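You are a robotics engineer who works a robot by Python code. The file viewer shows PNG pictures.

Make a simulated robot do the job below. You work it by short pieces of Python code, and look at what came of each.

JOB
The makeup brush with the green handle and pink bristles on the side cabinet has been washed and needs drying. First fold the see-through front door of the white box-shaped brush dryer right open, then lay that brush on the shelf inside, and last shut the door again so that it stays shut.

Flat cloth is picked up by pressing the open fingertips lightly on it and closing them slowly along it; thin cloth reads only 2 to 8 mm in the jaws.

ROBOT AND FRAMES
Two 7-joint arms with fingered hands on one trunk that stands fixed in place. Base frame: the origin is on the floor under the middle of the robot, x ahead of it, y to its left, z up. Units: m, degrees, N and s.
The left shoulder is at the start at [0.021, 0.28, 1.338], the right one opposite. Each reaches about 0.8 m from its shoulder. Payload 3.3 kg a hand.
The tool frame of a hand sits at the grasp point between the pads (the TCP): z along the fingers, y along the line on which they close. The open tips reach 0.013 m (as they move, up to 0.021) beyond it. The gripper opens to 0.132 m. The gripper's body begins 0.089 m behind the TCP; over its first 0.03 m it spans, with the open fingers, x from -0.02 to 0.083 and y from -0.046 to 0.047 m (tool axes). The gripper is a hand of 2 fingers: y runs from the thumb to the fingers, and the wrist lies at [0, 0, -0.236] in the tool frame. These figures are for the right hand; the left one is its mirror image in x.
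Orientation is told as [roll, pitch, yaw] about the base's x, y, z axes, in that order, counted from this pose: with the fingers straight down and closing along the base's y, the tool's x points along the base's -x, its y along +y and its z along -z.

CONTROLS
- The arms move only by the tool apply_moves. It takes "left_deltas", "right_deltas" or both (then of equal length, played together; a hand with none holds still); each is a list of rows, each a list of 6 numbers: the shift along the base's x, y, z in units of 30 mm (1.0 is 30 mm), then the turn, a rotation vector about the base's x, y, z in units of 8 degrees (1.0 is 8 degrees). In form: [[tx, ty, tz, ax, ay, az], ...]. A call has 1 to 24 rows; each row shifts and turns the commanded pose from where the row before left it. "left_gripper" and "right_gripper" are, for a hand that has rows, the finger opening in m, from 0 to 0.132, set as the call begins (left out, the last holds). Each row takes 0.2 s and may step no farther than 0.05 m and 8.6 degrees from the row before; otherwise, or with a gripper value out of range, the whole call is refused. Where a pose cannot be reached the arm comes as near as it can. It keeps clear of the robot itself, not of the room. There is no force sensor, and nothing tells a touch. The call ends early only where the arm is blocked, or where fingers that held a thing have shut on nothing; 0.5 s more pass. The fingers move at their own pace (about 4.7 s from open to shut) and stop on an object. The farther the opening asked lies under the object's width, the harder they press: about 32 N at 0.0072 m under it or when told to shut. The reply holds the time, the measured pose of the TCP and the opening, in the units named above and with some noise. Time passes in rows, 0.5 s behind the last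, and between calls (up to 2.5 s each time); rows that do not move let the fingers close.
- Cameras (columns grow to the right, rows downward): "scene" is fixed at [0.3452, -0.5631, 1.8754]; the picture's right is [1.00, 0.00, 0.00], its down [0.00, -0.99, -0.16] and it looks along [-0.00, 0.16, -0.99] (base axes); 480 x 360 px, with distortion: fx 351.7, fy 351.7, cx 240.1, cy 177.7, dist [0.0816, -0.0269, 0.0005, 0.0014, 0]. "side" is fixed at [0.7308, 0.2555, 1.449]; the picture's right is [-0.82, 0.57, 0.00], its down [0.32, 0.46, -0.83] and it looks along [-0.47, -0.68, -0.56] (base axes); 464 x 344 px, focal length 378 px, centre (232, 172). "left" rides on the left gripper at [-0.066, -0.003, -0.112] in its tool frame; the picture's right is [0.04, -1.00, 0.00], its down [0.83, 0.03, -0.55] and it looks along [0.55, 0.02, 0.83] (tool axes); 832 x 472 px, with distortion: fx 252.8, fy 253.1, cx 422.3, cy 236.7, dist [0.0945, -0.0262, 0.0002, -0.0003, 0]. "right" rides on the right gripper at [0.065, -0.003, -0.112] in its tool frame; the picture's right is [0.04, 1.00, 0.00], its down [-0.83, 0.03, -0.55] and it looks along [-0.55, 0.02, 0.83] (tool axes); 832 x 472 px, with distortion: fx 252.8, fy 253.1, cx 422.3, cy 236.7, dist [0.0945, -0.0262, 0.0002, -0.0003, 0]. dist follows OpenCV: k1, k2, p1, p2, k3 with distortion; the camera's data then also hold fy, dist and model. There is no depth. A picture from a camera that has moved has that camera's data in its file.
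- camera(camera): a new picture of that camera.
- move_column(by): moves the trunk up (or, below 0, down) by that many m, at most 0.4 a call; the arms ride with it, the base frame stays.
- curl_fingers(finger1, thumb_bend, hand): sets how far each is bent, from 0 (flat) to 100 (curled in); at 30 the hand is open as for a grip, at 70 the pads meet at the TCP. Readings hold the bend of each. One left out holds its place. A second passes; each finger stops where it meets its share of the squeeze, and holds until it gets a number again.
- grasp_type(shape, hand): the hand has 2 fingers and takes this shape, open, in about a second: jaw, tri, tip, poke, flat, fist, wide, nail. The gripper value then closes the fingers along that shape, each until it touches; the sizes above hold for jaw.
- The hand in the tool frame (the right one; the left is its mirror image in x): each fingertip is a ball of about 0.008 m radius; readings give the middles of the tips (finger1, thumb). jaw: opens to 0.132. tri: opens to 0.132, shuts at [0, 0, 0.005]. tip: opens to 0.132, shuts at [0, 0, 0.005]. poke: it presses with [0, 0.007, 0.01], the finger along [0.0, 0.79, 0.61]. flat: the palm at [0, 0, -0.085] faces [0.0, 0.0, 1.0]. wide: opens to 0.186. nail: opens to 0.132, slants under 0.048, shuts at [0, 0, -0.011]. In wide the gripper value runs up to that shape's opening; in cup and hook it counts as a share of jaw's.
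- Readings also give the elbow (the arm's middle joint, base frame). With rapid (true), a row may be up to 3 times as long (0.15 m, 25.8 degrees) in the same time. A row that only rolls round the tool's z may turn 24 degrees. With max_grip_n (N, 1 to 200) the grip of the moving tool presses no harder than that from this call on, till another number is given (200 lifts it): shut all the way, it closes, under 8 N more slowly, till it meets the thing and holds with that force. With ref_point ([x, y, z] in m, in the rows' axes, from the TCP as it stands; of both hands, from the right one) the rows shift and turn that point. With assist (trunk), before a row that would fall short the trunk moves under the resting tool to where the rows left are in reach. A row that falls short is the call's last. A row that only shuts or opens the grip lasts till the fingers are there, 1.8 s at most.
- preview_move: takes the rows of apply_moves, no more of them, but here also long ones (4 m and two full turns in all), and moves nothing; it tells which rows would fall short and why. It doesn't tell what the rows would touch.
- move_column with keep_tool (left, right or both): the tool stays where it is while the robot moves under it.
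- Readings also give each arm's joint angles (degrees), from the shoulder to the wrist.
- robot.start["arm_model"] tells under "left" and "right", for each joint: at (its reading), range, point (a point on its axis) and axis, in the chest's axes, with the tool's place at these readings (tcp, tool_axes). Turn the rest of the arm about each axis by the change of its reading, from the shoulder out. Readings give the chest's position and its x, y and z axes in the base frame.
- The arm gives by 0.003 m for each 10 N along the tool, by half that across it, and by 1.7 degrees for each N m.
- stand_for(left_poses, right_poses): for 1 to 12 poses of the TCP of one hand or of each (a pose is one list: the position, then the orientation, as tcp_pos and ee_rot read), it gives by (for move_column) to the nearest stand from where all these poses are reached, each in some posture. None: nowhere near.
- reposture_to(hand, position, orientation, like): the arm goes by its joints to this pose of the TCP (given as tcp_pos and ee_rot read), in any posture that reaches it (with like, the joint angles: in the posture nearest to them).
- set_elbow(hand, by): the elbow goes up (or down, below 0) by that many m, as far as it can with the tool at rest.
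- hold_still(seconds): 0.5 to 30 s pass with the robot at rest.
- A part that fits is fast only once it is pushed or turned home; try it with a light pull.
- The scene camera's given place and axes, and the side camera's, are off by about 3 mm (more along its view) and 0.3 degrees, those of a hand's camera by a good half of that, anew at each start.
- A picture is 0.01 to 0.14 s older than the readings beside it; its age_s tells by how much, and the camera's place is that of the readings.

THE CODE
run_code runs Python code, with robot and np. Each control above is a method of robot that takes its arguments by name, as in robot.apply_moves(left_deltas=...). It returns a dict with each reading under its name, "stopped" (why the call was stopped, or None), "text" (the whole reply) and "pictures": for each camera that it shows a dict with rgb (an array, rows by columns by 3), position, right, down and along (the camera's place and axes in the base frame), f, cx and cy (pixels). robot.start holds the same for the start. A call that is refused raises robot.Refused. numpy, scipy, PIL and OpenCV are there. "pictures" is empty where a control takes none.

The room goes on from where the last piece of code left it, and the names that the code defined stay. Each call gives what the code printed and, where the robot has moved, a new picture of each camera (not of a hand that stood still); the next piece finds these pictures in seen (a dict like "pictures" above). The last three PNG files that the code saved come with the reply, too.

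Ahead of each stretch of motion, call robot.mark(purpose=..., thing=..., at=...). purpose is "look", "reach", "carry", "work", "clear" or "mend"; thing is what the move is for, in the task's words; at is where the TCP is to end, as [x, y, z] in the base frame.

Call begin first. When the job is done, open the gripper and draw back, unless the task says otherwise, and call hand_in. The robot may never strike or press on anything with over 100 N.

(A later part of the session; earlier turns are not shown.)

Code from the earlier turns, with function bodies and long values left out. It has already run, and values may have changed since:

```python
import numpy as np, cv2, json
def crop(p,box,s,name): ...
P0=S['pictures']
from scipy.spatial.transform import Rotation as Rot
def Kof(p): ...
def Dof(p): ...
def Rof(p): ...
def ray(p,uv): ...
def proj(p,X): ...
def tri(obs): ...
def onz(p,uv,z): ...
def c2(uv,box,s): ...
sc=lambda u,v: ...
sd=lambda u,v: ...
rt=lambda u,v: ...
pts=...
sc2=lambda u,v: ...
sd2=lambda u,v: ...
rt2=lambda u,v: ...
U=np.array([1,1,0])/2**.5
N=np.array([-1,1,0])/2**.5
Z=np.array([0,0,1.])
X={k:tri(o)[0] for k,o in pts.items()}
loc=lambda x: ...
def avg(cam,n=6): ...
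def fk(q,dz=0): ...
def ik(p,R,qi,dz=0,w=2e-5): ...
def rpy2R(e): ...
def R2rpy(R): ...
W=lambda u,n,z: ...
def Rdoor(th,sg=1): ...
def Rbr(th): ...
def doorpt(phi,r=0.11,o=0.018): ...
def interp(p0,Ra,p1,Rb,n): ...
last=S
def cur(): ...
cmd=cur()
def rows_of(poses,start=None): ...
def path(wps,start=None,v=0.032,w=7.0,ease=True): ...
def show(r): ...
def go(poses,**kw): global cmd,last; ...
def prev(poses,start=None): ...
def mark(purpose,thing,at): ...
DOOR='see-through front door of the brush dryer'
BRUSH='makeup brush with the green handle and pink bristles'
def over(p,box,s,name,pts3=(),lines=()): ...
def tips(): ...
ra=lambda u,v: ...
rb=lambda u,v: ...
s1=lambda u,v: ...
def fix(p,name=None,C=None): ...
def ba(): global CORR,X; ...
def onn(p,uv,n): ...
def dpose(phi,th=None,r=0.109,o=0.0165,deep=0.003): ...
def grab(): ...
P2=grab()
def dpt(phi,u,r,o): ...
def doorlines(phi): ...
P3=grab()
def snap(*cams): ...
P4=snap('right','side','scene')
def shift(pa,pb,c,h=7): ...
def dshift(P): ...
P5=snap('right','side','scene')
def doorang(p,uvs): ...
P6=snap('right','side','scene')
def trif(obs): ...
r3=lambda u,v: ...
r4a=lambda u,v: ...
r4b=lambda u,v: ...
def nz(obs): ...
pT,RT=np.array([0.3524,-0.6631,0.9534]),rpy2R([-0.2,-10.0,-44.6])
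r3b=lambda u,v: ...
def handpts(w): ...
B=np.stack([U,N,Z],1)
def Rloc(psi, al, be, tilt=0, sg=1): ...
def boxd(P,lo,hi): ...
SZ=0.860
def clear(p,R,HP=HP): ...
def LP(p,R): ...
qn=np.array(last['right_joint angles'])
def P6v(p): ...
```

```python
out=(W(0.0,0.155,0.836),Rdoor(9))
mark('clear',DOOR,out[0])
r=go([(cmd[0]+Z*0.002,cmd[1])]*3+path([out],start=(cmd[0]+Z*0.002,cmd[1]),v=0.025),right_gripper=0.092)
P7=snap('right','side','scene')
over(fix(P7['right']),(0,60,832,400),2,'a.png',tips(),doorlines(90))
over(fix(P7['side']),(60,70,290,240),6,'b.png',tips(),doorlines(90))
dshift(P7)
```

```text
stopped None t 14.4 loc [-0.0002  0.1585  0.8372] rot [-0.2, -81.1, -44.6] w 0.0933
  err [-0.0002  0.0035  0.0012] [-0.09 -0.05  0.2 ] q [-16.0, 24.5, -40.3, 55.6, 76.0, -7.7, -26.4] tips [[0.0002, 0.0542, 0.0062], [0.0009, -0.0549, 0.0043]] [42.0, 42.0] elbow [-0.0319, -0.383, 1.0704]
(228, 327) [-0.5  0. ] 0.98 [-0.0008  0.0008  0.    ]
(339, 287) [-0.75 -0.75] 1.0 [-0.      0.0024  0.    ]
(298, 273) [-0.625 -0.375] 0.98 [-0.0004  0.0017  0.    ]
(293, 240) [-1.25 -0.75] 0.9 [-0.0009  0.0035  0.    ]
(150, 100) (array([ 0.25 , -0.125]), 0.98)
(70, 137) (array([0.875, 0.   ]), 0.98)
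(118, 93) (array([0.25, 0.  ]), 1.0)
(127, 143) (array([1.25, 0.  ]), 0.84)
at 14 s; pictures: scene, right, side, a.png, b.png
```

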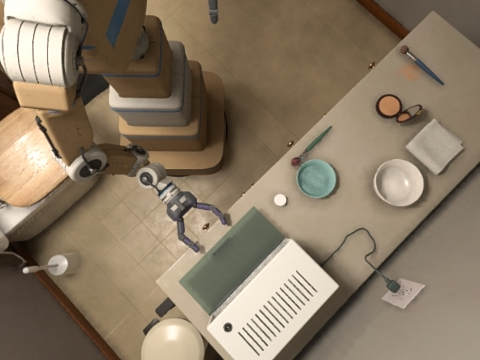

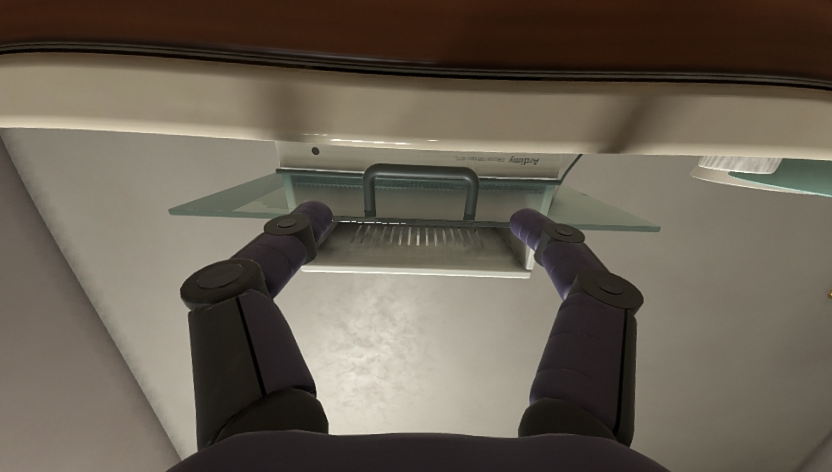

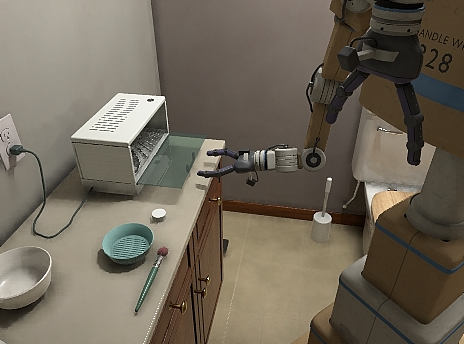

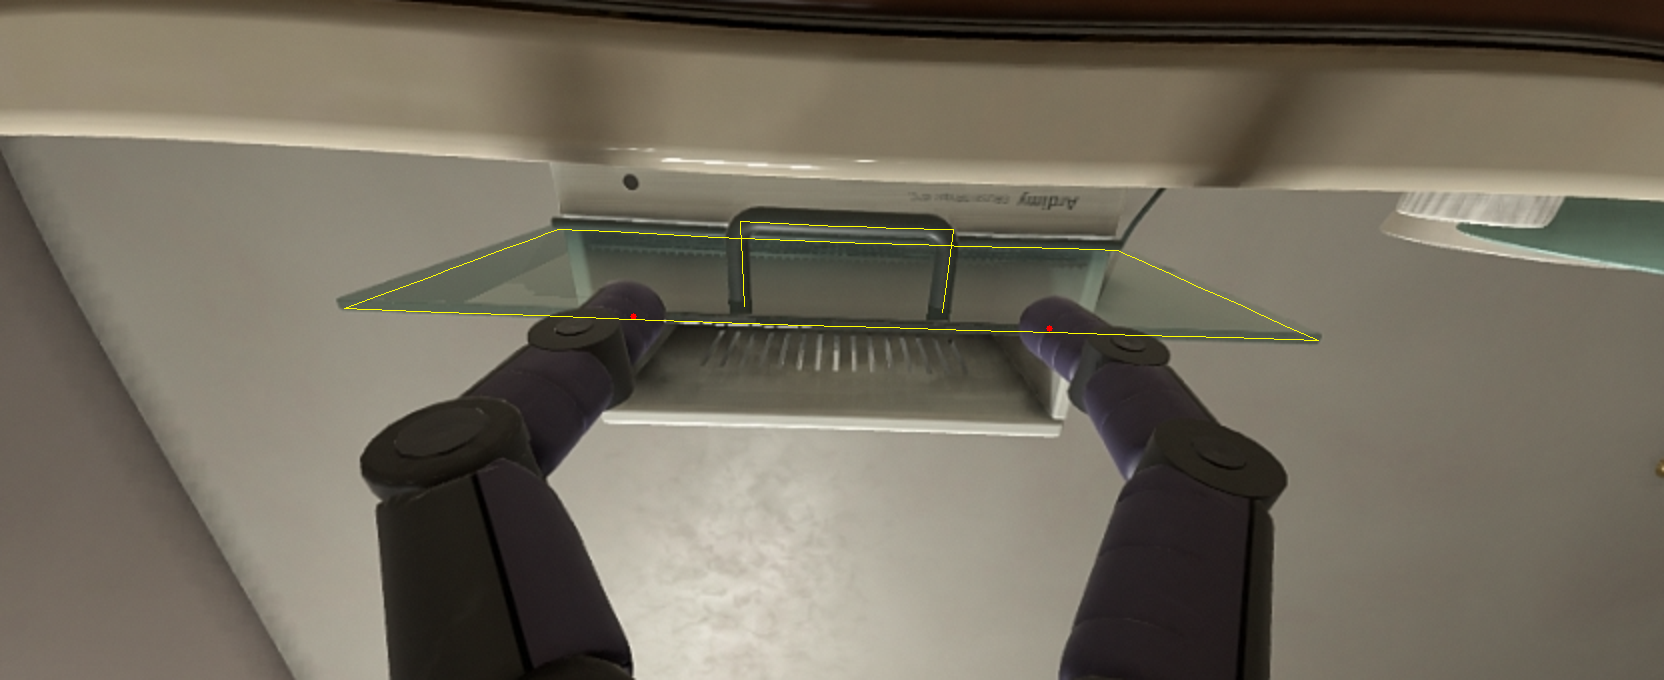

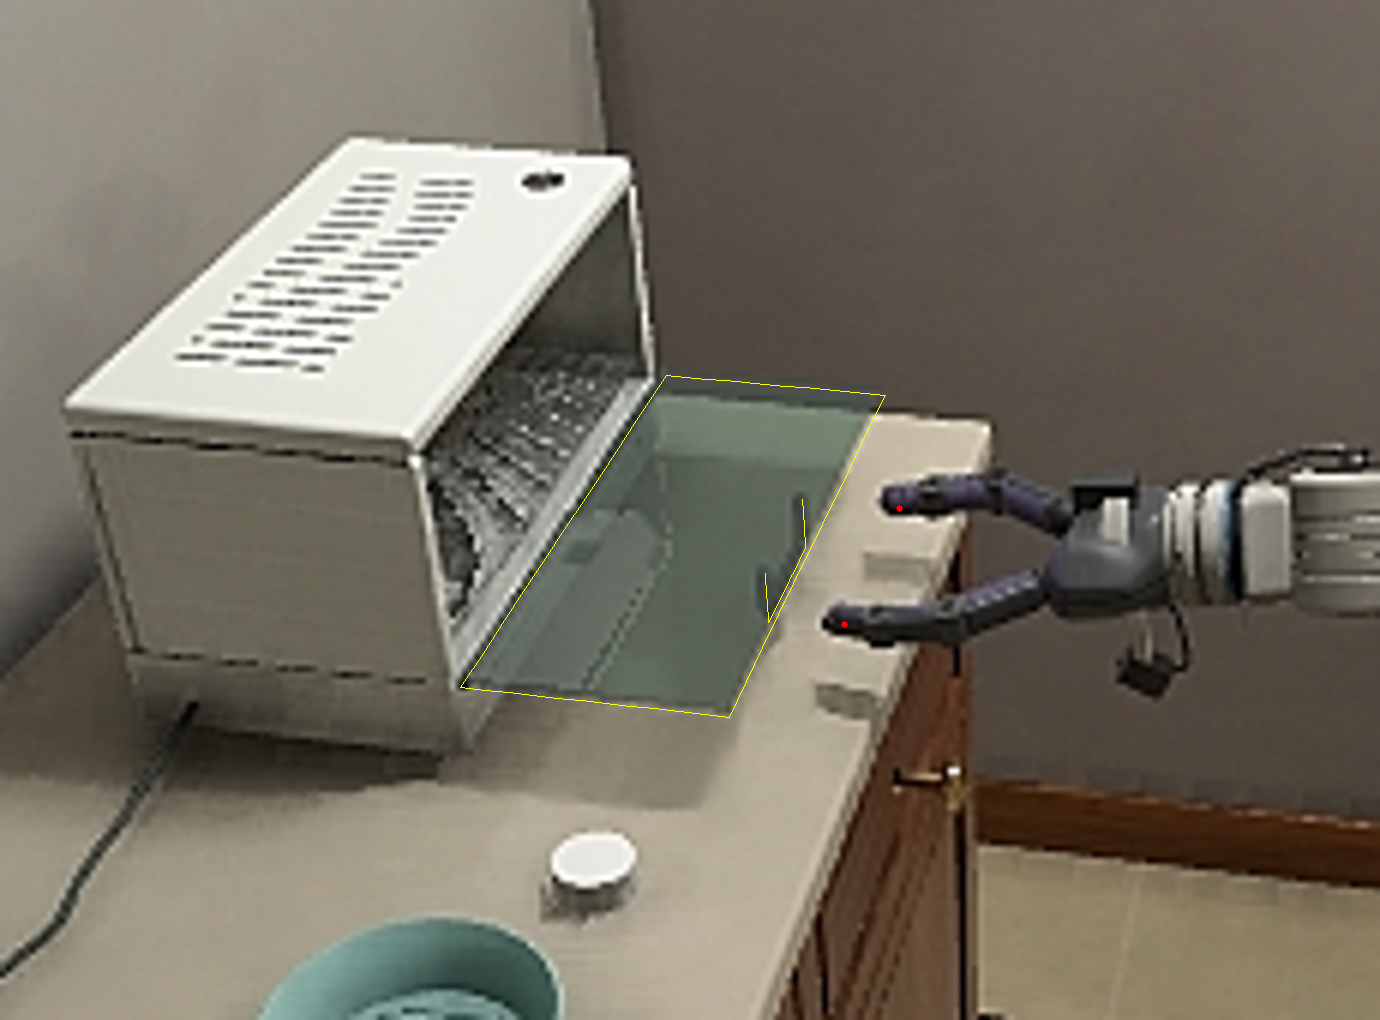

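```python
BE=20
gb=LP((0.418,0.1345,0.8147),Rloc(0,0,BE)[0])
mark('reach',BRUSH,gb[0])
r=robot.move_column(by=-0.16,keep_tool='right'); last=r; show(r); print(r['chest position'],r['left_tcp_pos'])
cmd=cur()
preb=(gb[0]-gb[1][:,2]*0.055,gb[1])
def mid(a,b,t,dp=(0,0,0)):
    return (a[0]+(b[0]-a[0])*t+B@np.array(dp),Rot.from_rotvec(Rot.from_matrix(b[1]@a[1].T).as_rotvec()*t).as_matrix()@a[1])
ps=path([mid(cmd,preb,0.5,(0,0.012,0.04)),preb],v=0.036,w=7.5)
def clear2(pose,w):
    H=handpts(w); P=loc(pose[0])+H[:,:3]@(B.T@pose[1]).T; r=H[:,3]
    ex=[((-.21,-.2,0),(1,.18,.801)),((.2,.065,.8),(.24,.105,.82)),((.28,-.005,.8),(.385,.112,.833))]
    return np.r_[clear(loc(pose[0]),B.T@pose[1],H),[(boxd(P,lo,hi)-r).min() for lo,hi in ex]]
print(len(ps),np.min([clear2(p,0.09) for p in ps],0))
prev(ps+[gb])
```

```text
stopped None t 17.5 loc [0.0001 0.1577 0.8385] rot [-0.5, -81.1, -44.5] w 0.0933
  err [0.0001 0.0027 0.0025] [-0.13 -0.02  0.01] q [-36.4, 41.6, -28.7, 115.6, 84.3, -17.4, -61.5] tips [[0.0002, 0.0542, 0.0062], [0.0009, -0.0549, 0.0043]] [42.0, 42.0] elbow [-0.0953, -0.4628, 0.9874]
[0.0082, -0.0028, 1.1772] [0.2824, -0.0326, 1.0196]
16 [0.1298 0.1152 0.1776 0.1284 0.0145 0.0338 0.07   0.0248]
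every row is in reach
right fingertips at the last pose, as now bent (base frame): [[0.526, -0.245, 0.808], [0.603, -0.322, 0.809]]
at 18 s; pictures: scene, left, side
```

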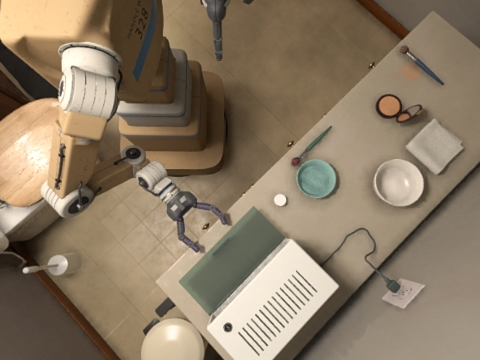

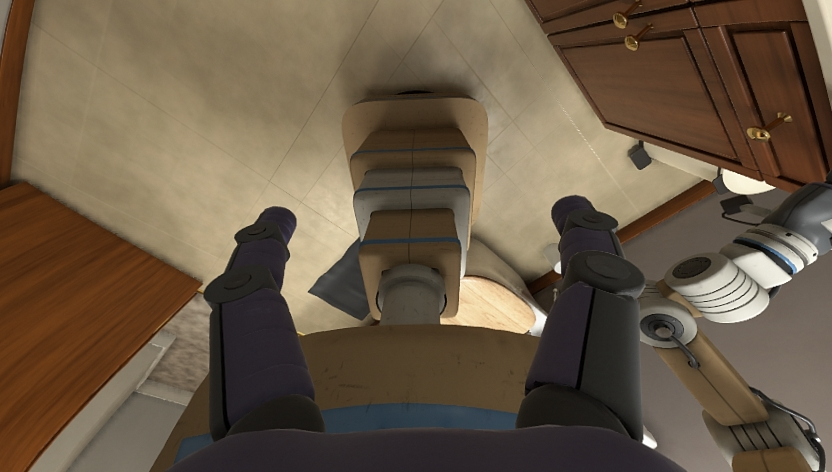

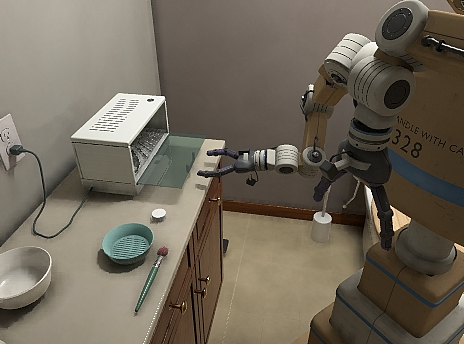

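```python
r=go(ps,right_gripper=0.036)
P8=snap('right','side','scene')
ks=['btip','bferr','bneck','bhead']
over(fix(P8['right']),(290,0,560,300),4,'a.png',tips()+[X[k] for k in ks])
over(fix(P8['side']),(80,150,260,330),6,'b.png',tips()+[X[k] for k in ks])
```

```text
stopped None t 21.9 loc [0.4    0.1338 0.8655] rot [-0.3, -19.9, 45.1] w 0.0357
  err [ 0.0008 -0.0007 -0.0009] [-0.27 -0.13 -0.  ] q [81.6, 34.1, -71.0, 57.6, -78.0, -6.5, -25.5] tips [[-0.0004, 0.026, 0.0041], [-0.0002, -0.0274, 0.0048]] [59.0, 59.0] elbow [0.2843, -0.4199, 1.1396]
at 22 s; pictures: scene, right, side, a.png, b.png
```

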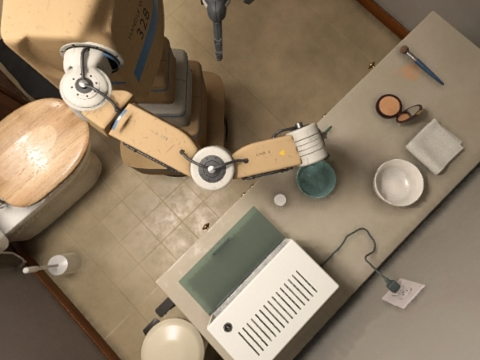

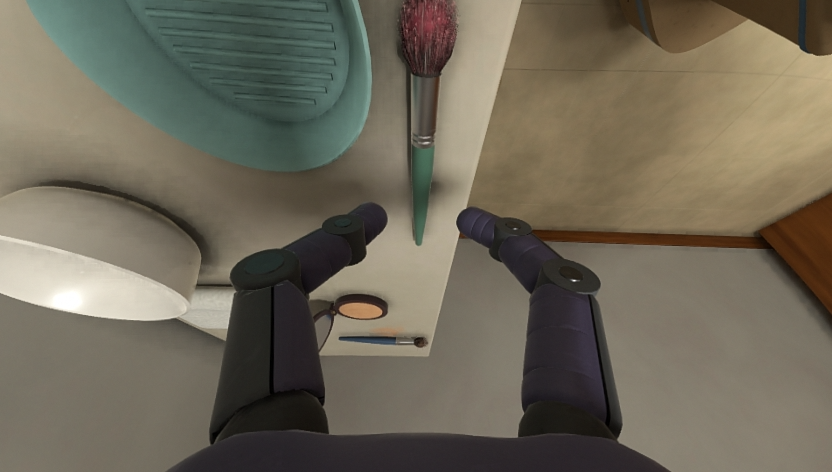

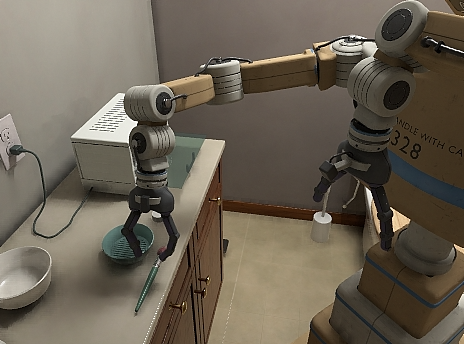

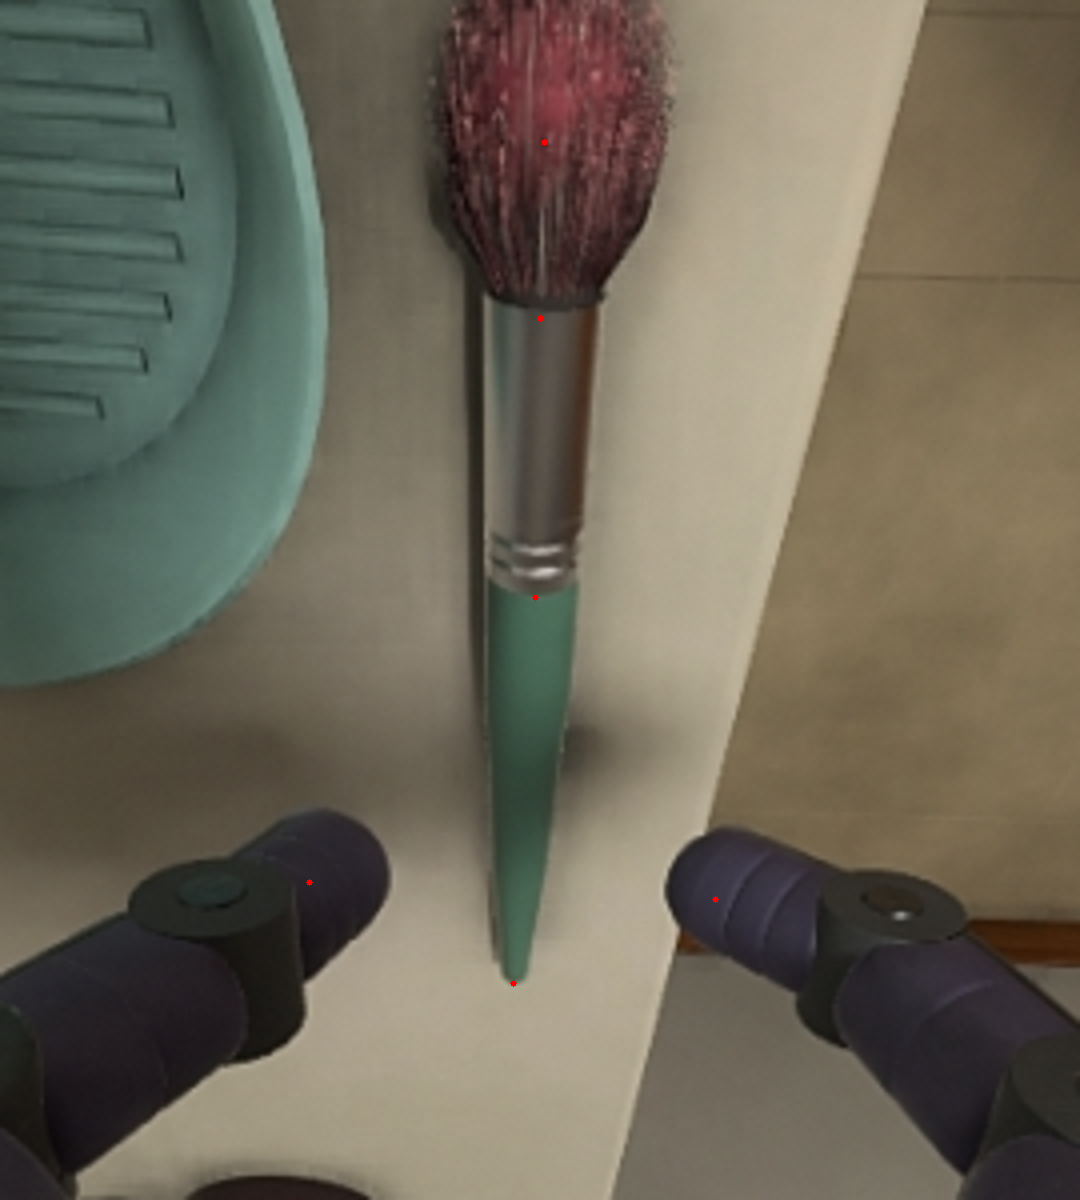

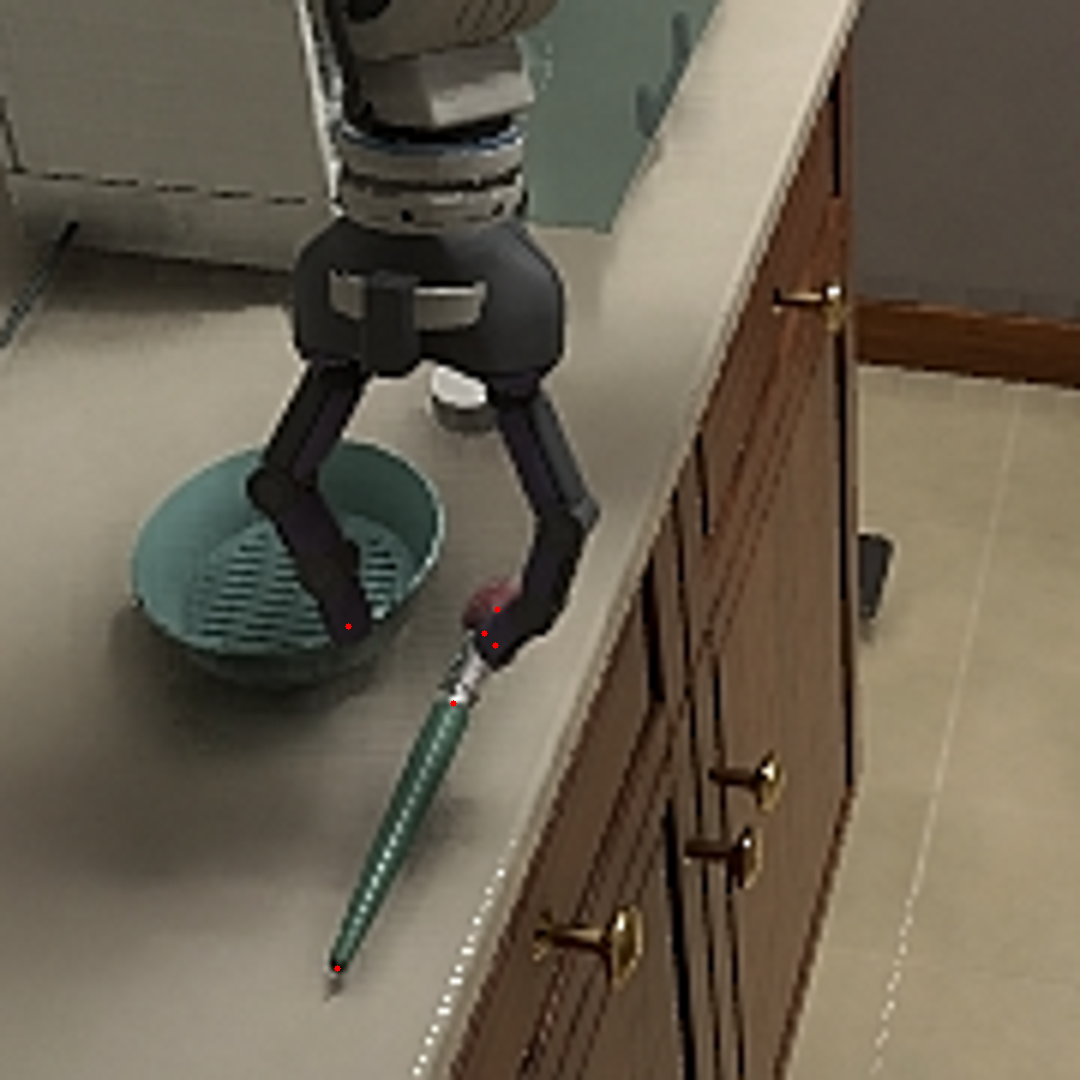

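```python
p,R=cur()
def intool(P,uv,x=0.011,pose=None):
    p,R=pose or cur(); a,d=ray(fix(P),uv); a=R.T@(a-p); d=R.T@d; return a+d*(x-a[0])/d[0]
for uv in [(342.5,222.5),(265,263),(513,225.5),(571,272.5)]: print(intool(P8['right'],uv,0.011),intool(P8['right'],uv,0.013))
s8=lambda u,v:c2((u,v),(80,150),6)
for uv in [(350,622),(333,557),(274,487),(338,372),(497,645),(537,610),(573,516),(517,385)]: print('side',intool(P8['side'],s8(*uv),0.0))
r8=lambda u,v:(P8['right'],c2((u,v),(290,0),4))
for k,o in [('btip',r8(514,979)),('bferr',r8(534,580)),('bneck',r8(543,295)),('bhead',r8(556,85))]: print(k,trif(pts[k]+[o]))
for a,b in [((484,310),(603,310)),((490,585),(578,585)),((488,650),(575,650)),((488,720),(568,720)),((492,800),(556,800)),((497,900),(539,900)),((501,965),(528,965)),((445,100),(668,100))]:
    A=loc(onz(fix(P8['right']),r8(*a)[1],0.811));Bb=loc(onz(fix(P8['right']),r8(*b)[1],0.811)); print((A+Bb)/2,np.linalg.norm(A-Bb))
print('cab edge',nz([(P5['right'],(420,206)),(P6['right'],(420,231)),(P7['right'],(420,147)),r8(822,400)]))
over(fix(P8['right']),(200,180,640,460),3,'a.png')
over(fix(P8['side']),(120,235,190,325),11,'b.png')
```

```text
[ 0.011  -0.0329 -0.017 ] [ 0.013  -0.0318 -0.0203]
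[ 0.011  -0.0505 -0.0444] [ 0.013  -0.0488 -0.0467]
[ 0.011   0.0409 -0.015 ] [ 0.013   0.0394 -0.0184]
[ 0.011   0.051  -0.0449] [ 0.013   0.0491 -0.0473]
side [ 0.     -0.0267  0.0032]
side [ 0.     -0.033  -0.0205]
side [ 0.     -0.0545 -0.0437]
side [-0.     -0.0313 -0.0889]
side [0.     0.0267 0.004 ]
side [ 0.      0.0407 -0.0112]
side [ 0.      0.0524 -0.0477]
side [ 0.      0.0317 -0.0922]
btip (array([0.4988, 0.134 , 0.8092]), [array([0.1, 0. ]), array([-0. , -0.1]), array([-0. , -0.4]), array([-0.2,  0.7])])
bferr (array([0.3897, 0.1345, 0.8137]), [array([-0.6,  0.1]), array([-0.3,  0.3]), array([-0.4, -0.1]), array([-0.4,  2.9])])
bneck (array([0.3535, 0.1337, 0.8126]), [array([-0.6,  0.2]), array([-0.4, -0. ]), array([ 0.1, -0.3]), array([-1.1,  4.1])])
bhead (array([0.3373, 0.1339, 0.8099]), [array([-0.3,  0.3]), array([ 0.4, -0.2]), array([-0.4, -0.5]), array([-2.3, 10. ])])
[0.354  0.1343 0.811 ] 0.014262919379761832
[0.3905 0.1347 0.811 ] 0.013284293356598422
[0.4021 0.1347 0.811 ] 0.013979711752246524
[0.4165 0.1347 0.811 ] 0.013807034968170939
[0.4358 0.1346 0.811 ] 0.012057593959162682
[0.4656 0.1343 0.811 ] 0.008923202805769453
[0.4894 0.1341 0.811 ] 0.0062490738917896
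[0.335  0.1348 0.811 ] 0.023060535516519622
cab edge (array([0.1744, 0.7979]), array([-0.    ,  0.0009, -0.0007,  0.0004]))
at 22 s; pictures: a.png, b.png
```

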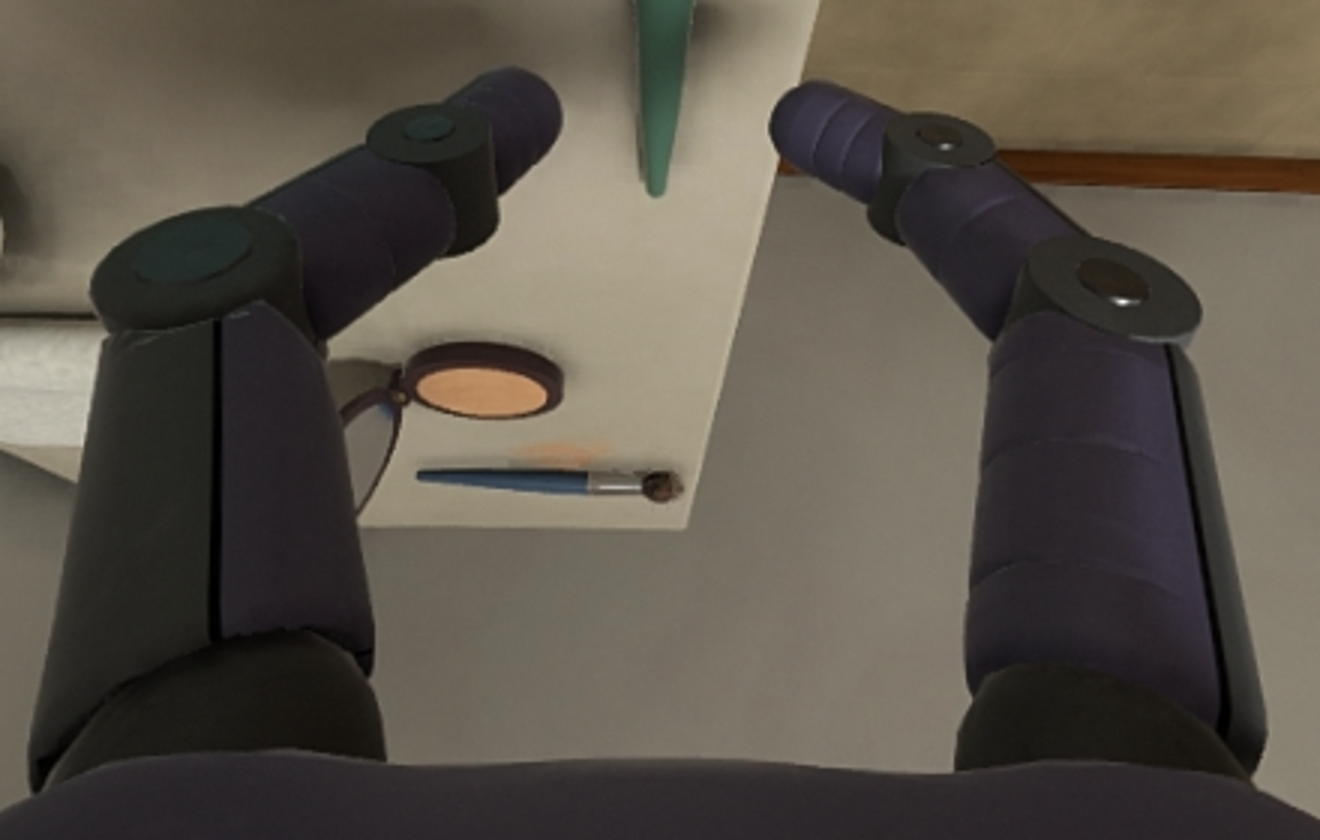

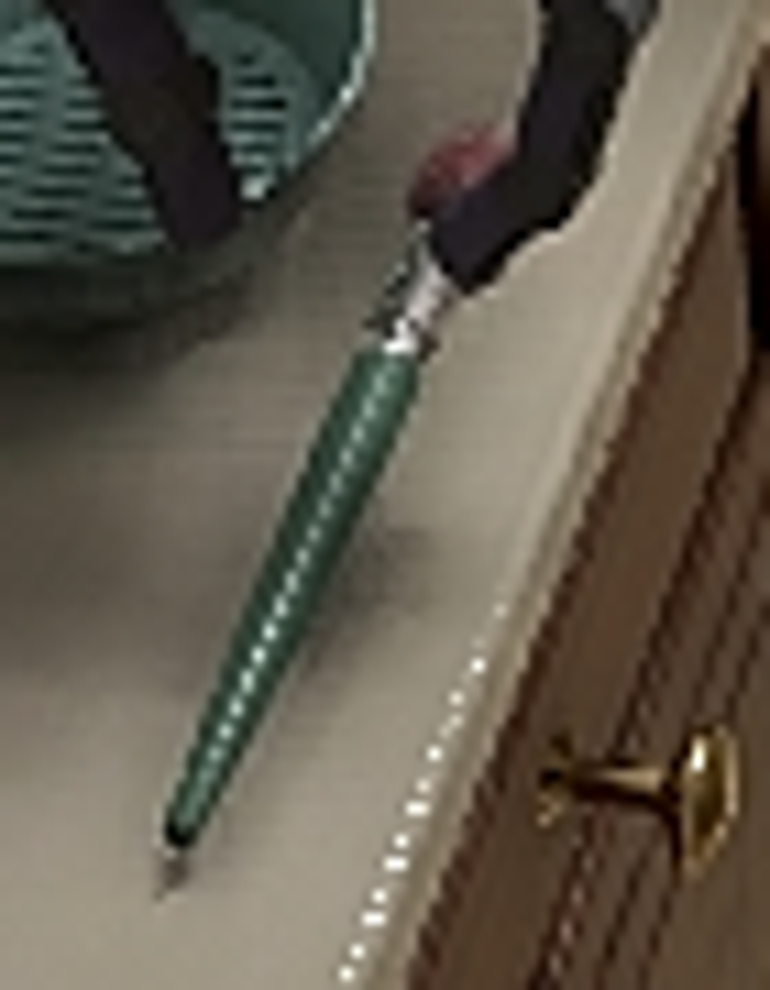

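```python
def handpts(w):
    out=[]; d=(w-0.036)/2
    for s,dj0 in ((1,(0.0409,-0.015)),(-1,(0.0335,-0.0175))):
        tip=np.array([w/2+0.008,0.005]); dj=np.array(dj0)+[d*0.8,-0.08*d]; mj=np.array([0.051+0.45*d,-0.0447-0.15*d]); b=np.array([0.031,-0.091])
        for p,q,r0,r1 in [(tip,dj,.008,.009),(dj,mj,.009,.0105),(mj,b,.0105,.0105)]:
            for t in np.linspace(0,1,6): c=p+(q-p)*t; out.append([0,s*c[0],c[1],r0+(r1-r0)*t])
    for z in np.linspace(-.095,-.135,7):
        for x in (-.012,.012):
            for y in (-.036,0,.036): out.append([x,y,z,.01])
    for z in np.linspace(-.15,-.2,5): out.append([0,0,z,.034])
    out.append([0,0,-.236,.05]); out.append([.069,-.003,-.119,.023]); 
    for y in (-.005,.005):
        for z in (-.105,-.125): out.append([-.03,y,z,.008])
    return np.array(out)
HP=handpts(0.018)
res=[]
for be in (0,10,20,30,40):
  for psi in range(-10,46,5):
    best=None
    for al in range(20,80,3):
        R,b=Rloc(psi,al,be,0,1)
        nb=min(-0.032-0.065*abs(b[1]) if b[1]<0 else -0.032,-0.028-0.09*b[1])
        if nb+0.097*b[1]<-0.145: continue
        for z in np.arange(0.868,0.9,0.001):
            g=np.array([0.02,nb,z]); p=g-R[:,2]*0.005; c=clear(p,R,HP)
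            if c[3]>0.0 and c[4]>0.002: break
        if best is None or c[0]>best[2][0]: best=(al,g,c)
    print(be,psi,best)
```

```text
0 -10 (65, array([ 0.02  , -0.0436,  0.892 ]), array([-0.0037,  0.1098,  0.0699,  0.0006,  0.0074]))
0 -5 (68, array([ 0.02  , -0.0358,  0.892 ]), array([-0.0011,  0.1104,  0.088 ,  0.0007,  0.0041]))
0 0 (68, array([ 0.02 , -0.032,  0.89 ]), array([0.0009, 0.1066, 0.1021, 0.0001, 0.0021]))
0 5 (65, array([ 0.02  , -0.0377,  0.89  ]), array([-0.0016,  0.093 ,  0.1077,  0.0001,  0.0054]))
0 10 (65, array([ 0.02  , -0.0433,  0.892 ]), array([-0.0036,  0.081 ,  0.1154,  0.0006,  0.0074]))
0 15 (77, array([ 0.02  , -0.0488,  0.9   ]), array([-0.0041,  0.072 ,  0.13  , -0.0006,  0.0026]))
0 20 (77, array([ 0.02  , -0.0542,  0.9   ]), array([-0.0041,  0.0591,  0.1383, -0.0022,  0.0026]))
0 25 (77, array([ 0.02  , -0.0595,  0.9   ]), array([-0.0041,  0.0467,  0.1467, -0.0041,  0.0026]))
0 30 (77, array([ 0.02  , -0.0645,  0.9   ]), array([-0.0041,  0.035 ,  0.1501, -0.0054,  0.0026]))
0 35 (77, array([ 0.02  , -0.0693,  0.9   ]), array([-0.0045,  0.0223,  0.1498, -0.0054,  0.0028]))
0 40 (77, array([ 0.02  , -0.0738,  0.9   ]), array([-0.0074,  0.0084,  0.1495, -0.0054,  0.0058]))
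0 45 None
10 -10 (68, array([ 0.02  , -0.0436,  0.894 ]), array([-0.0034,  0.1099,  0.0471,  0.0006,  0.0058]))
10 -5 (68, array([ 0.02  , -0.0358,  0.892 ]), array([-0.0009,  0.1104,  0.064 ,  0.0003,  0.0038]))
10 0 (65, array([ 0.02 , -0.032,  0.889]), array([0.0008, 0.111 , 0.0767, 0.0008, 0.0041]))
10 5 (68, array([ 0.02  , -0.0377,  0.893 ]), array([-0.0019,  0.1104,  0.0862,  0.0006,  0.0048]))
10 10 (65, array([ 0.02  , -0.0433,  0.892 ]), array([-0.0032,  0.1002,  0.0923,  0.0005,  0.0071]))
10 15 (68, array([ 0.02  , -0.0488,  0.894 ]), array([-0.0034,  0.0894,  0.1023,  0.0003,  0.0058]))
10 20 (77, array([ 0.02  , -0.0542,  0.9   ]), array([-0.004 ,  0.0789,  0.1153, -0.0023,  0.0025]))
10 25 (77, array([ 0.02  , -0.0595,  0.9   ]), array([-0.004 ,  0.0665,  0.124 , -0.0039,  0.0025]))
10 30 (77, array([ 0.02  , -0.0645,  0.9   ]), array([-0.004 ,  0.0544,  0.1329, -0.0055,  0.0025]))
10 35 (77, array([ 0.02  , -0.0693,  0.9   ]), array([-0.004 ,  0.0426,  0.1421, -0.0055,  0.0025]))
10 40 (77, array([ 0.02  , -0.0738,  0.9   ]), array([-0.0041,  0.0313,  0.1495, -0.0055,  0.0033]))
10 45 None
20 -10 (71, array([ 0.02  , -0.0436,  0.896 ]), array([-0.0027,  0.11  ,  0.0249,  0.    ,  0.0039]))
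20 -5 (65, array([ 0.02  , -0.0358,  0.891 ]), array([-0.0011,  0.1104,  0.0389,  0.0006,  0.0052]))
20 0 (65, array([ 0.02 , -0.032,  0.889]), array([0.0012, 0.111 , 0.0532, 0.0003, 0.0032]))
20 5 (62, array([ 0.02  , -0.0377,  0.889 ]), array([-0.0007,  0.1103,  0.0592,  0.0002,  0.0064]))
20 10 (65, array([ 0.02  , -0.0433,  0.892 ]), array([-0.0021,  0.1098,  0.069 ,  0.0001,  0.0062]))
20 15 (68, array([ 0.02  , -0.0488,  0.895 ]), array([-0.0034,  0.1085,  0.0789,  0.0008,  0.006 ]))
20 20 (77, array([ 0.02  , -0.0542,  0.9   ]), array([-0.0035,  0.0983,  0.0915, -0.0026,  0.002 ]))
20 25 (77, array([ 0.02  , -0.0595,  0.9   ]), array([-0.0035,  0.0863,  0.1005, -0.004 ,  0.002 ]))
20 30 (77, array([ 0.02  , -0.0645,  0.9   ]), array([-0.0035,  0.0742,  0.1096, -0.0055,  0.002 ]))
20 35 (77, array([ 0.02  , -0.0693,  0.9   ]), array([-0.0035,  0.0622,  0.1191, -0.006 ,  0.002 ]))
20 40 (77, array([ 0.02  , -0.0738,  0.9   ]), array([-0.0035,  0.0506,  0.1287, -0.006 ,  0.002 ]))
20 45 None
30 -10 (77, array([ 0.02  , -0.0436,  0.9   ]), array([-0.0027,  0.1103,  0.0061, -0.0022,  0.0012]))
30 -5 (62, array([ 0.02  , -0.0358,  0.89  ]), array([-0.0007,  0.1103,  0.0159,  0.0004,  0.0057]))
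30 0 (62, array([ 0.02 , -0.032,  0.888]), array([0.0021, 0.111 , 0.0288, 0.0002, 0.0037]))
30 5 (59, array([ 0.02  , -0.0377,  0.888 ]), array([-0.0003,  0.1102,  0.0349,  0.0001,  0.0067]))
30 10 (62, array([ 0.02  , -0.0433,  0.891 ]), array([-0.0017,  0.1096,  0.0443,  0.0001,  0.0067]))
30 15 (68, array([ 0.02  , -0.0488,  0.895 ]), array([-0.0019,  0.1094,  0.0554,  0.0001,  0.0047]))
30 20 (77, array([ 0.02  , -0.0542,  0.9   ]), array([-0.0027,  0.1097,  0.0673, -0.0033,  0.0012]))
30 25 (77, array([ 0.02  , -0.0595,  0.9   ]), array([-0.0027,  0.1056,  0.0763, -0.0047,  0.0012]))
30 30 (77, array([ 0.02  , -0.0645,  0.9   ]), array([-0.0027,  0.0939,  0.0857, -0.0057,  0.0012]))
30 35 (77, array([ 0.02  , -0.0693,  0.9   ]), array([-0.0027,  0.082 ,  0.0953, -0.0068,  0.0012]))
30 40 (77, array([ 0.02  , -0.0738,  0.9   ]), array([-0.0027,  0.0703,  0.1051, -0.0068,  0.0012]))
30 45 None
40 -10 (77, array([ 0.02  , -0.0436,  0.9   ]), array([-0.0016,  0.1103, -0.002 , -0.0046,  0.0001]))
40 -5 (68, array([ 0.02  , -0.0358,  0.895 ]), array([0.0001, 0.1104, 0.0011, 0.0003, 0.0028]))
40 0 (59, array([ 0.02 , -0.032,  0.888]), array([0.0025, 0.111 , 0.0077, 0.0006, 0.0043]))
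40 5 (56, array([ 0.02  , -0.0377,  0.888 ]), array([0.0006, 0.1102, 0.0133, 0.0007, 0.0073]))
40 10 (62, array([ 0.02  , -0.0433,  0.892 ]), array([0.0003, 0.1096, 0.0224, 0.0002, 0.0054]))
40 15 (59, array([ 0.02  , -0.0488,  0.891 ]), array([-0.0009,  0.1087,  0.0292,  0.0004,  0.0073]))
40 20 (59, array([ 0.02  , -0.0542,  0.891 ]), array([-0.0009,  0.108 ,  0.0375,  0.0003,  0.0073]))
40 25 (59, array([ 0.02  , -0.0595,  0.891 ]), array([-0.0012,  0.1073,  0.0462,  0.0002,  0.0073]))
40 30 (77, array([ 0.02  , -0.0645,  0.9   ]), array([-0.0016,  0.1091,  0.0614, -0.0069,  0.0001]))
40 35 (77, array([ 0.02  , -0.0693,  0.9   ]), array([-0.0016,  0.1015,  0.0711, -0.0079,  0.0001]))
40 40 (77, array([ 0.02  , -0.0738,  0.9   ]), array([-0.0016,  0.0901,  0.0811, -0.0079,  0.0001]))
40 45 None
at 22 s; pictures: none, as the robot has not moved
```

```python
HP=handpts(0.022)
def deepest(psi,al,be,ub=0.03,m=0.004):
    R,b=Rloc(psi,al,be,0,1); best=None
    for nb in np.arange(-0.01,-0.1,-0.002):
        for z in np.arange(0.868,0.9,0.001):
            g=np.array([ub,nb,z]); p=g-R[:,2]*0.005; c=clear(p,R,HP)
            if c[3]>-0.001 and c[4]>0.003: break
        if c[0]>m and c[2]>m and z<0.899: best=(nb,z,c)
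        elif best: break
    return best,b
for be in (20,35,45,55):
  for psi in (20,30,40,45):
    s=''
    for al in (0,10,20,30,40,50):
        bb,b=deepest(psi,al,be,ub=0.125-0.097*np.cos(np.radians(psi)))
        s+=' | --' if bb is None else ' | a%d g%.3f head%.3f z%.3f'%(al,bb[0],bb[0]-0.065*b[1],bb[1])
    print(be,psi,s)
def bowlc(p,R,w):
    H=handpts(w); P=p+H[:,:3]@R.T; rr=np.hypot(P[:,0]-0.340,P[:,1]-0.053)
    return (np.hypot(rr-0.058,P[:,2]-0.831)-H[:,3]).min(), (P[:,2]-H[:,3])[36:].min()-0.8
for be in (20,35,45,50):
    R=Rloc(0,0,be)[0]
    print(be,[np.round(bowlc(np.array([u,0.1345,0.8085])-R[:,2]*0.005,R,0.026),4) for u in (0.385,0.395,0.402,0.41)])
for uv in [(326,300),(290,530),(200,630),(100,675),(10,687),(280,20)]: print(loc(onz(fix(P8['right']),r8(*uv)[1],0.831)))
```

```text
20 20  | -- | -- | -- | -- | a40 g-0.012 head0.010 z0.876 | a50 g-0.018 head0.004 z0.880
20 30  | -- | -- | -- | -- | a40 g-0.014 head0.018 z0.876 | a50 g-0.018 head0.014 z0.881
20 40  | -- | -- | -- | a30 g-0.010 head0.032 z0.873 | a40 g-0.016 head0.026 z0.876 | a50 g-0.018 head0.024 z0.882
20 45  | -- | -- | -- | a30 g-0.012 head0.034 z0.873 | a40 g-0.016 head0.030 z0.877 | a50 g-0.018 head0.028 z0.882
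35 20  | -- | -- | -- | a30 g-0.016 head0.006 z0.873 | a40 g-0.020 head0.002 z0.878 | a50 g-0.024 head-0.002 z0.882
35 30  | -- | -- | a20 g-0.010 head0.022 z0.870 | a30 g-0.020 head0.012 z0.875 | a40 g-0.022 head0.010 z0.880 | a50 g-0.030 head0.002 z0.883
35 40  | -- | -- | a20 g-0.016 head0.026 z0.870 | a30 g-0.024 head0.018 z0.877 | a40 g-0.028 head0.014 z0.880 | a50 g-0.032 head0.010 z0.883
35 45  | -- | -- | a20 g-0.020 head0.026 z0.873 | a30 g-0.026 head0.020 z0.877 | a40 g-0.030 head0.016 z0.880 | a50 g-0.030 head0.016 z0.883
45 20  | -- | -- | -- | a30 g-0.018 head0.004 z0.873 | a40 g-0.032 head-0.010 z0.880 | a50 g-0.034 head-0.012 z0.884
45 30  | -- | -- | a20 g-0.016 head0.016 z0.870 | a30 g-0.028 head0.004 z0.877 | a40 g-0.040 head-0.008 z0.880 | a50 g-0.040 head-0.008 z0.886
45 40  | a0 g-0.010 head0.032 z0.868 | a10 g-0.018 head0.024 z0.868 | a20 g-0.024 head0.018 z0.874 | a30 g-0.036 head0.006 z0.877 | a40 g-0.046 head-0.004 z0.881 | a50 g-0.042 head-0.000 z0.886
45 45  | a0 g-0.016 head0.030 z0.868 | a10 g-0.020 head0.026 z0.869 | a20 g-0.028 head0.018 z0.874 | a30 g-0.038 head0.008 z0.877 | a40 g-0.050 head-0.004 z0.881 | a50 g-0.042 head0.004 z0.886
55 20  | -- | -- | a20 g-0.016 head0.006 z0.870 | a30 g-0.022 head0.000 z0.875 | a40 g-0.032 head-0.010 z0.881 | a50 g-0.042 head-0.020 z0.887
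55 30  | a0 g-0.012 head0.020 z0.868 | a10 g-0.022 head0.010 z0.868 | a20 g-0.026 head0.006 z0.874 | a30 g-0.032 head0.000 z0.877 | a40 g-0.042 head-0.010 z0.882 | a50 g-0.052 head-0.020 z0.888
55 40  | a0 g-0.030 head0.012 z0.868 | a10 g-0.034 head0.008 z0.871 | a20 g-0.038 head0.004 z0.874 | a30 g-0.044 head-0.002 z0.877 | a40 g-0.050 head-0.008 z0.883 | a50 g-0.060 head-0.018 z0.889
55 45  | a0 g-0.038 head0.008 z0.868 | a10 g-0.040 head0.006 z0.871 | a20 g-0.044 head0.002 z0.874 | a30 g-0.048 head-0.002 z0.877 | a40 g-0.054 head-0.008 z0.883 | a50 g-0.062 head-0.016 z0.889
20 [array([-0.0055,  0.0784]), array([-0.0003,  0.0784]), array([0.003 , 0.0784]), array([0.008 , 0.0784])]
35 [array([-0.0076,  0.0475]), array([-0.0052,  0.0475]), array([-0.0038,  0.0475]), array([0.0001, 0.0475])]
45 [array([-0.0047,  0.0244]), array([-0.006 ,  0.0244]), array([-0.0085,  0.0244]), array([-0.0053,  0.0244])]
50 [array([-0.0029,  0.0123]), array([-0.0048,  0.0123]), array([-0.0082,  0.0123]), array([-0.0078,  0.0123])]
[0.3461 0.112  0.831 ]
[0.3711 0.1042 0.831 ]
[0.3863 0.0899 0.831 ]
[0.3948 0.0743 0.831 ]
[0.3978 0.0611 0.831 ]
[0.3257 0.111  0.831 ]
at 22 s; pictures: none, as the robot has not moved
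```

```python
HP=handpts(0.018)
def deepest2(psi,al,be,ub=0.03,m=0.003):
    best=None
    for nb in np.arange(-0.006,-0.1,-0.001):
        for z in np.arange(0.868,0.9,0.001):
            tl=np.degrees(np.arcsin((z-0.8725)/0.081)); R,b=Rloc(psi,al,be,tl,1)
            g=np.array([ub,nb,z]); p=g-R[:,2]*0.006; c=clear(p,R,HP)
            if c[3]>-0.001 and c[4]>0.003: break
        if c[0]>m and c[2]>m and z<0.899: best=(nb,z,c,b,tl)
        elif best: break
    return best
for be in (20,30,40):
  for psi in (0,8):
    s=''
    for al in (35,40,45,50,55,60):
        bb=deepest2(psi,al,be)
        s+=' | --' if bb is None else ' | a%d g%.3f z%.3f dr%.3f'%(al,bb[0],bb[1],bb[2][4])
    print(be,psi,s)
for be in (20,30,35,40):
    R=Rloc(0,0,be)[0]
    print(be,[np.round(bowlc(np.array([u,0.1345,0.8085])-R[:,2]*0.005,R,0.026),4) for u in (0.41,0.415,0.42,0.425)])
print(Rloc(0,50,30,5))
```

```text
20 0  | -- | a40 g-0.012 z0.874 dr0.004 | a45 g-0.018 z0.876 dr0.004 | a50 g-0.023 z0.880 dr0.005 | a55 g-0.033 z0.883 dr0.005 | a60 g-0.038 z0.887 dr0.004
20 8  | a35 g-0.009 z0.872 dr0.003 | a40 g-0.016 z0.874 dr0.004 | a45 g-0.019 z0.877 dr0.005 | a50 g-0.027 z0.880 dr0.005 | a55 g-0.033 z0.883 dr0.005 | a60 g-0.041 z0.888 dr0.005
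30 0  | a35 g-0.008 z0.873 dr0.004 | a40 g-0.016 z0.874 dr0.004 | a45 g-0.022 z0.879 dr0.006 | a50 g-0.033 z0.882 dr0.005 | a55 g-0.043 z0.887 dr0.006 | a60 g-0.054 z0.892 dr0.005
30 8  | a35 g-0.015 z0.873 dr0.004 | a40 g-0.020 z0.876 dr0.006 | a45 g-0.028 z0.879 dr0.006 | a50 g-0.039 z0.883 dr0.006 | a55 g-0.051 z0.888 dr0.007 | a60 g-0.062 z0.893 dr0.006
40 0  | a35 g-0.007 z0.873 dr0.004 | a40 g-0.016 z0.875 dr0.004 | a45 g-0.025 z0.879 dr0.004 | a50 g-0.034 z0.883 dr0.005 | a55 g-0.043 z0.889 dr0.004 | a60 g-0.056 z0.897 dr0.004
40 8  | a35 g-0.017 z0.873 dr0.004 | a40 g-0.026 z0.878 dr0.006 | a45 g-0.034 z0.880 dr0.005 | a50 g-0.043 z0.886 dr0.007 | a55 g-0.052 z0.890 dr0.004 | a60 g-0.061 z0.898 dr0.005
20 [array([0.008 , 0.0784]), array([0.011 , 0.0784]), array([0.0143, 0.0784]), array([0.0178, 0.0784])]
30 [array([0.0028, 0.0584]), array([0.0054, 0.0584]), array([0.0085, 0.0584]), array([0.0112, 0.0584])]
35 [array([0.0001, 0.0475]), array([0.0025, 0.0475]), array([0.0053, 0.0475]), array([0.0078, 0.0475])]
40 [array([-0.0026,  0.0361]), array([-0.0004,  0.0361]), array([0.002 , 0.0361]), array([0.0044, 0.0361])]
(array([[-0.8347,  0.0668,  0.5466],
       [-0.383 ,  0.6428, -0.6634],
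       [-0.3956, -0.7631, -0.511 ]]), array([0.9962, 0.    , 0.0872]))
at 22 s; pictures: none, as the robot has not moved
```

```python
BE=30
Rb_=B@Rloc(0,0,BE)[0]
gb=(W(0.42,0.1350,0.8100)-Rb_[:,2]*0.005,Rb_)
mark('reach',BRUSH,gb[0])
r=go(path([(gb[0]-Rb_[:,2]*0.008+Z*0.015,mid(cmd,gb,0.75)[1]),gb],v=0.018),right_gripper=0.028)
P9=snap('right','side','scene'); pose9=cur()
print([loc(t) for t in tips()])
over(fix(P9['right']),(290,0,560,320),4,'a.png',tips()+[X[k] for k in ks])
over(fix(P9['side']),(100,200,220,330),8,'b.png',tips())
```

```text
stopped None t 23.4 loc [0.4182 0.134  0.8156] rot [-0.2, -30.1, 45.2] w 0.0261
  err [ 0.0007 -0.001   0.0013] [-0.05 -0.19  0.1 ] q [69.6, 38.4, -67.7, 62.3, -61.5, -4.9, -30.8] tips [[0.0006, 0.0204, 0.0053], [0.0003, -0.0222, 0.0051]] [62.0, 62.0] elbow [0.2579, -0.441, 1.0949]
[array([0.4203, 0.1544, 0.8107]), array([0.4205, 0.1118, 0.8111])]
at 23 s; pictures: scene, right, side, a.png, b.png
```

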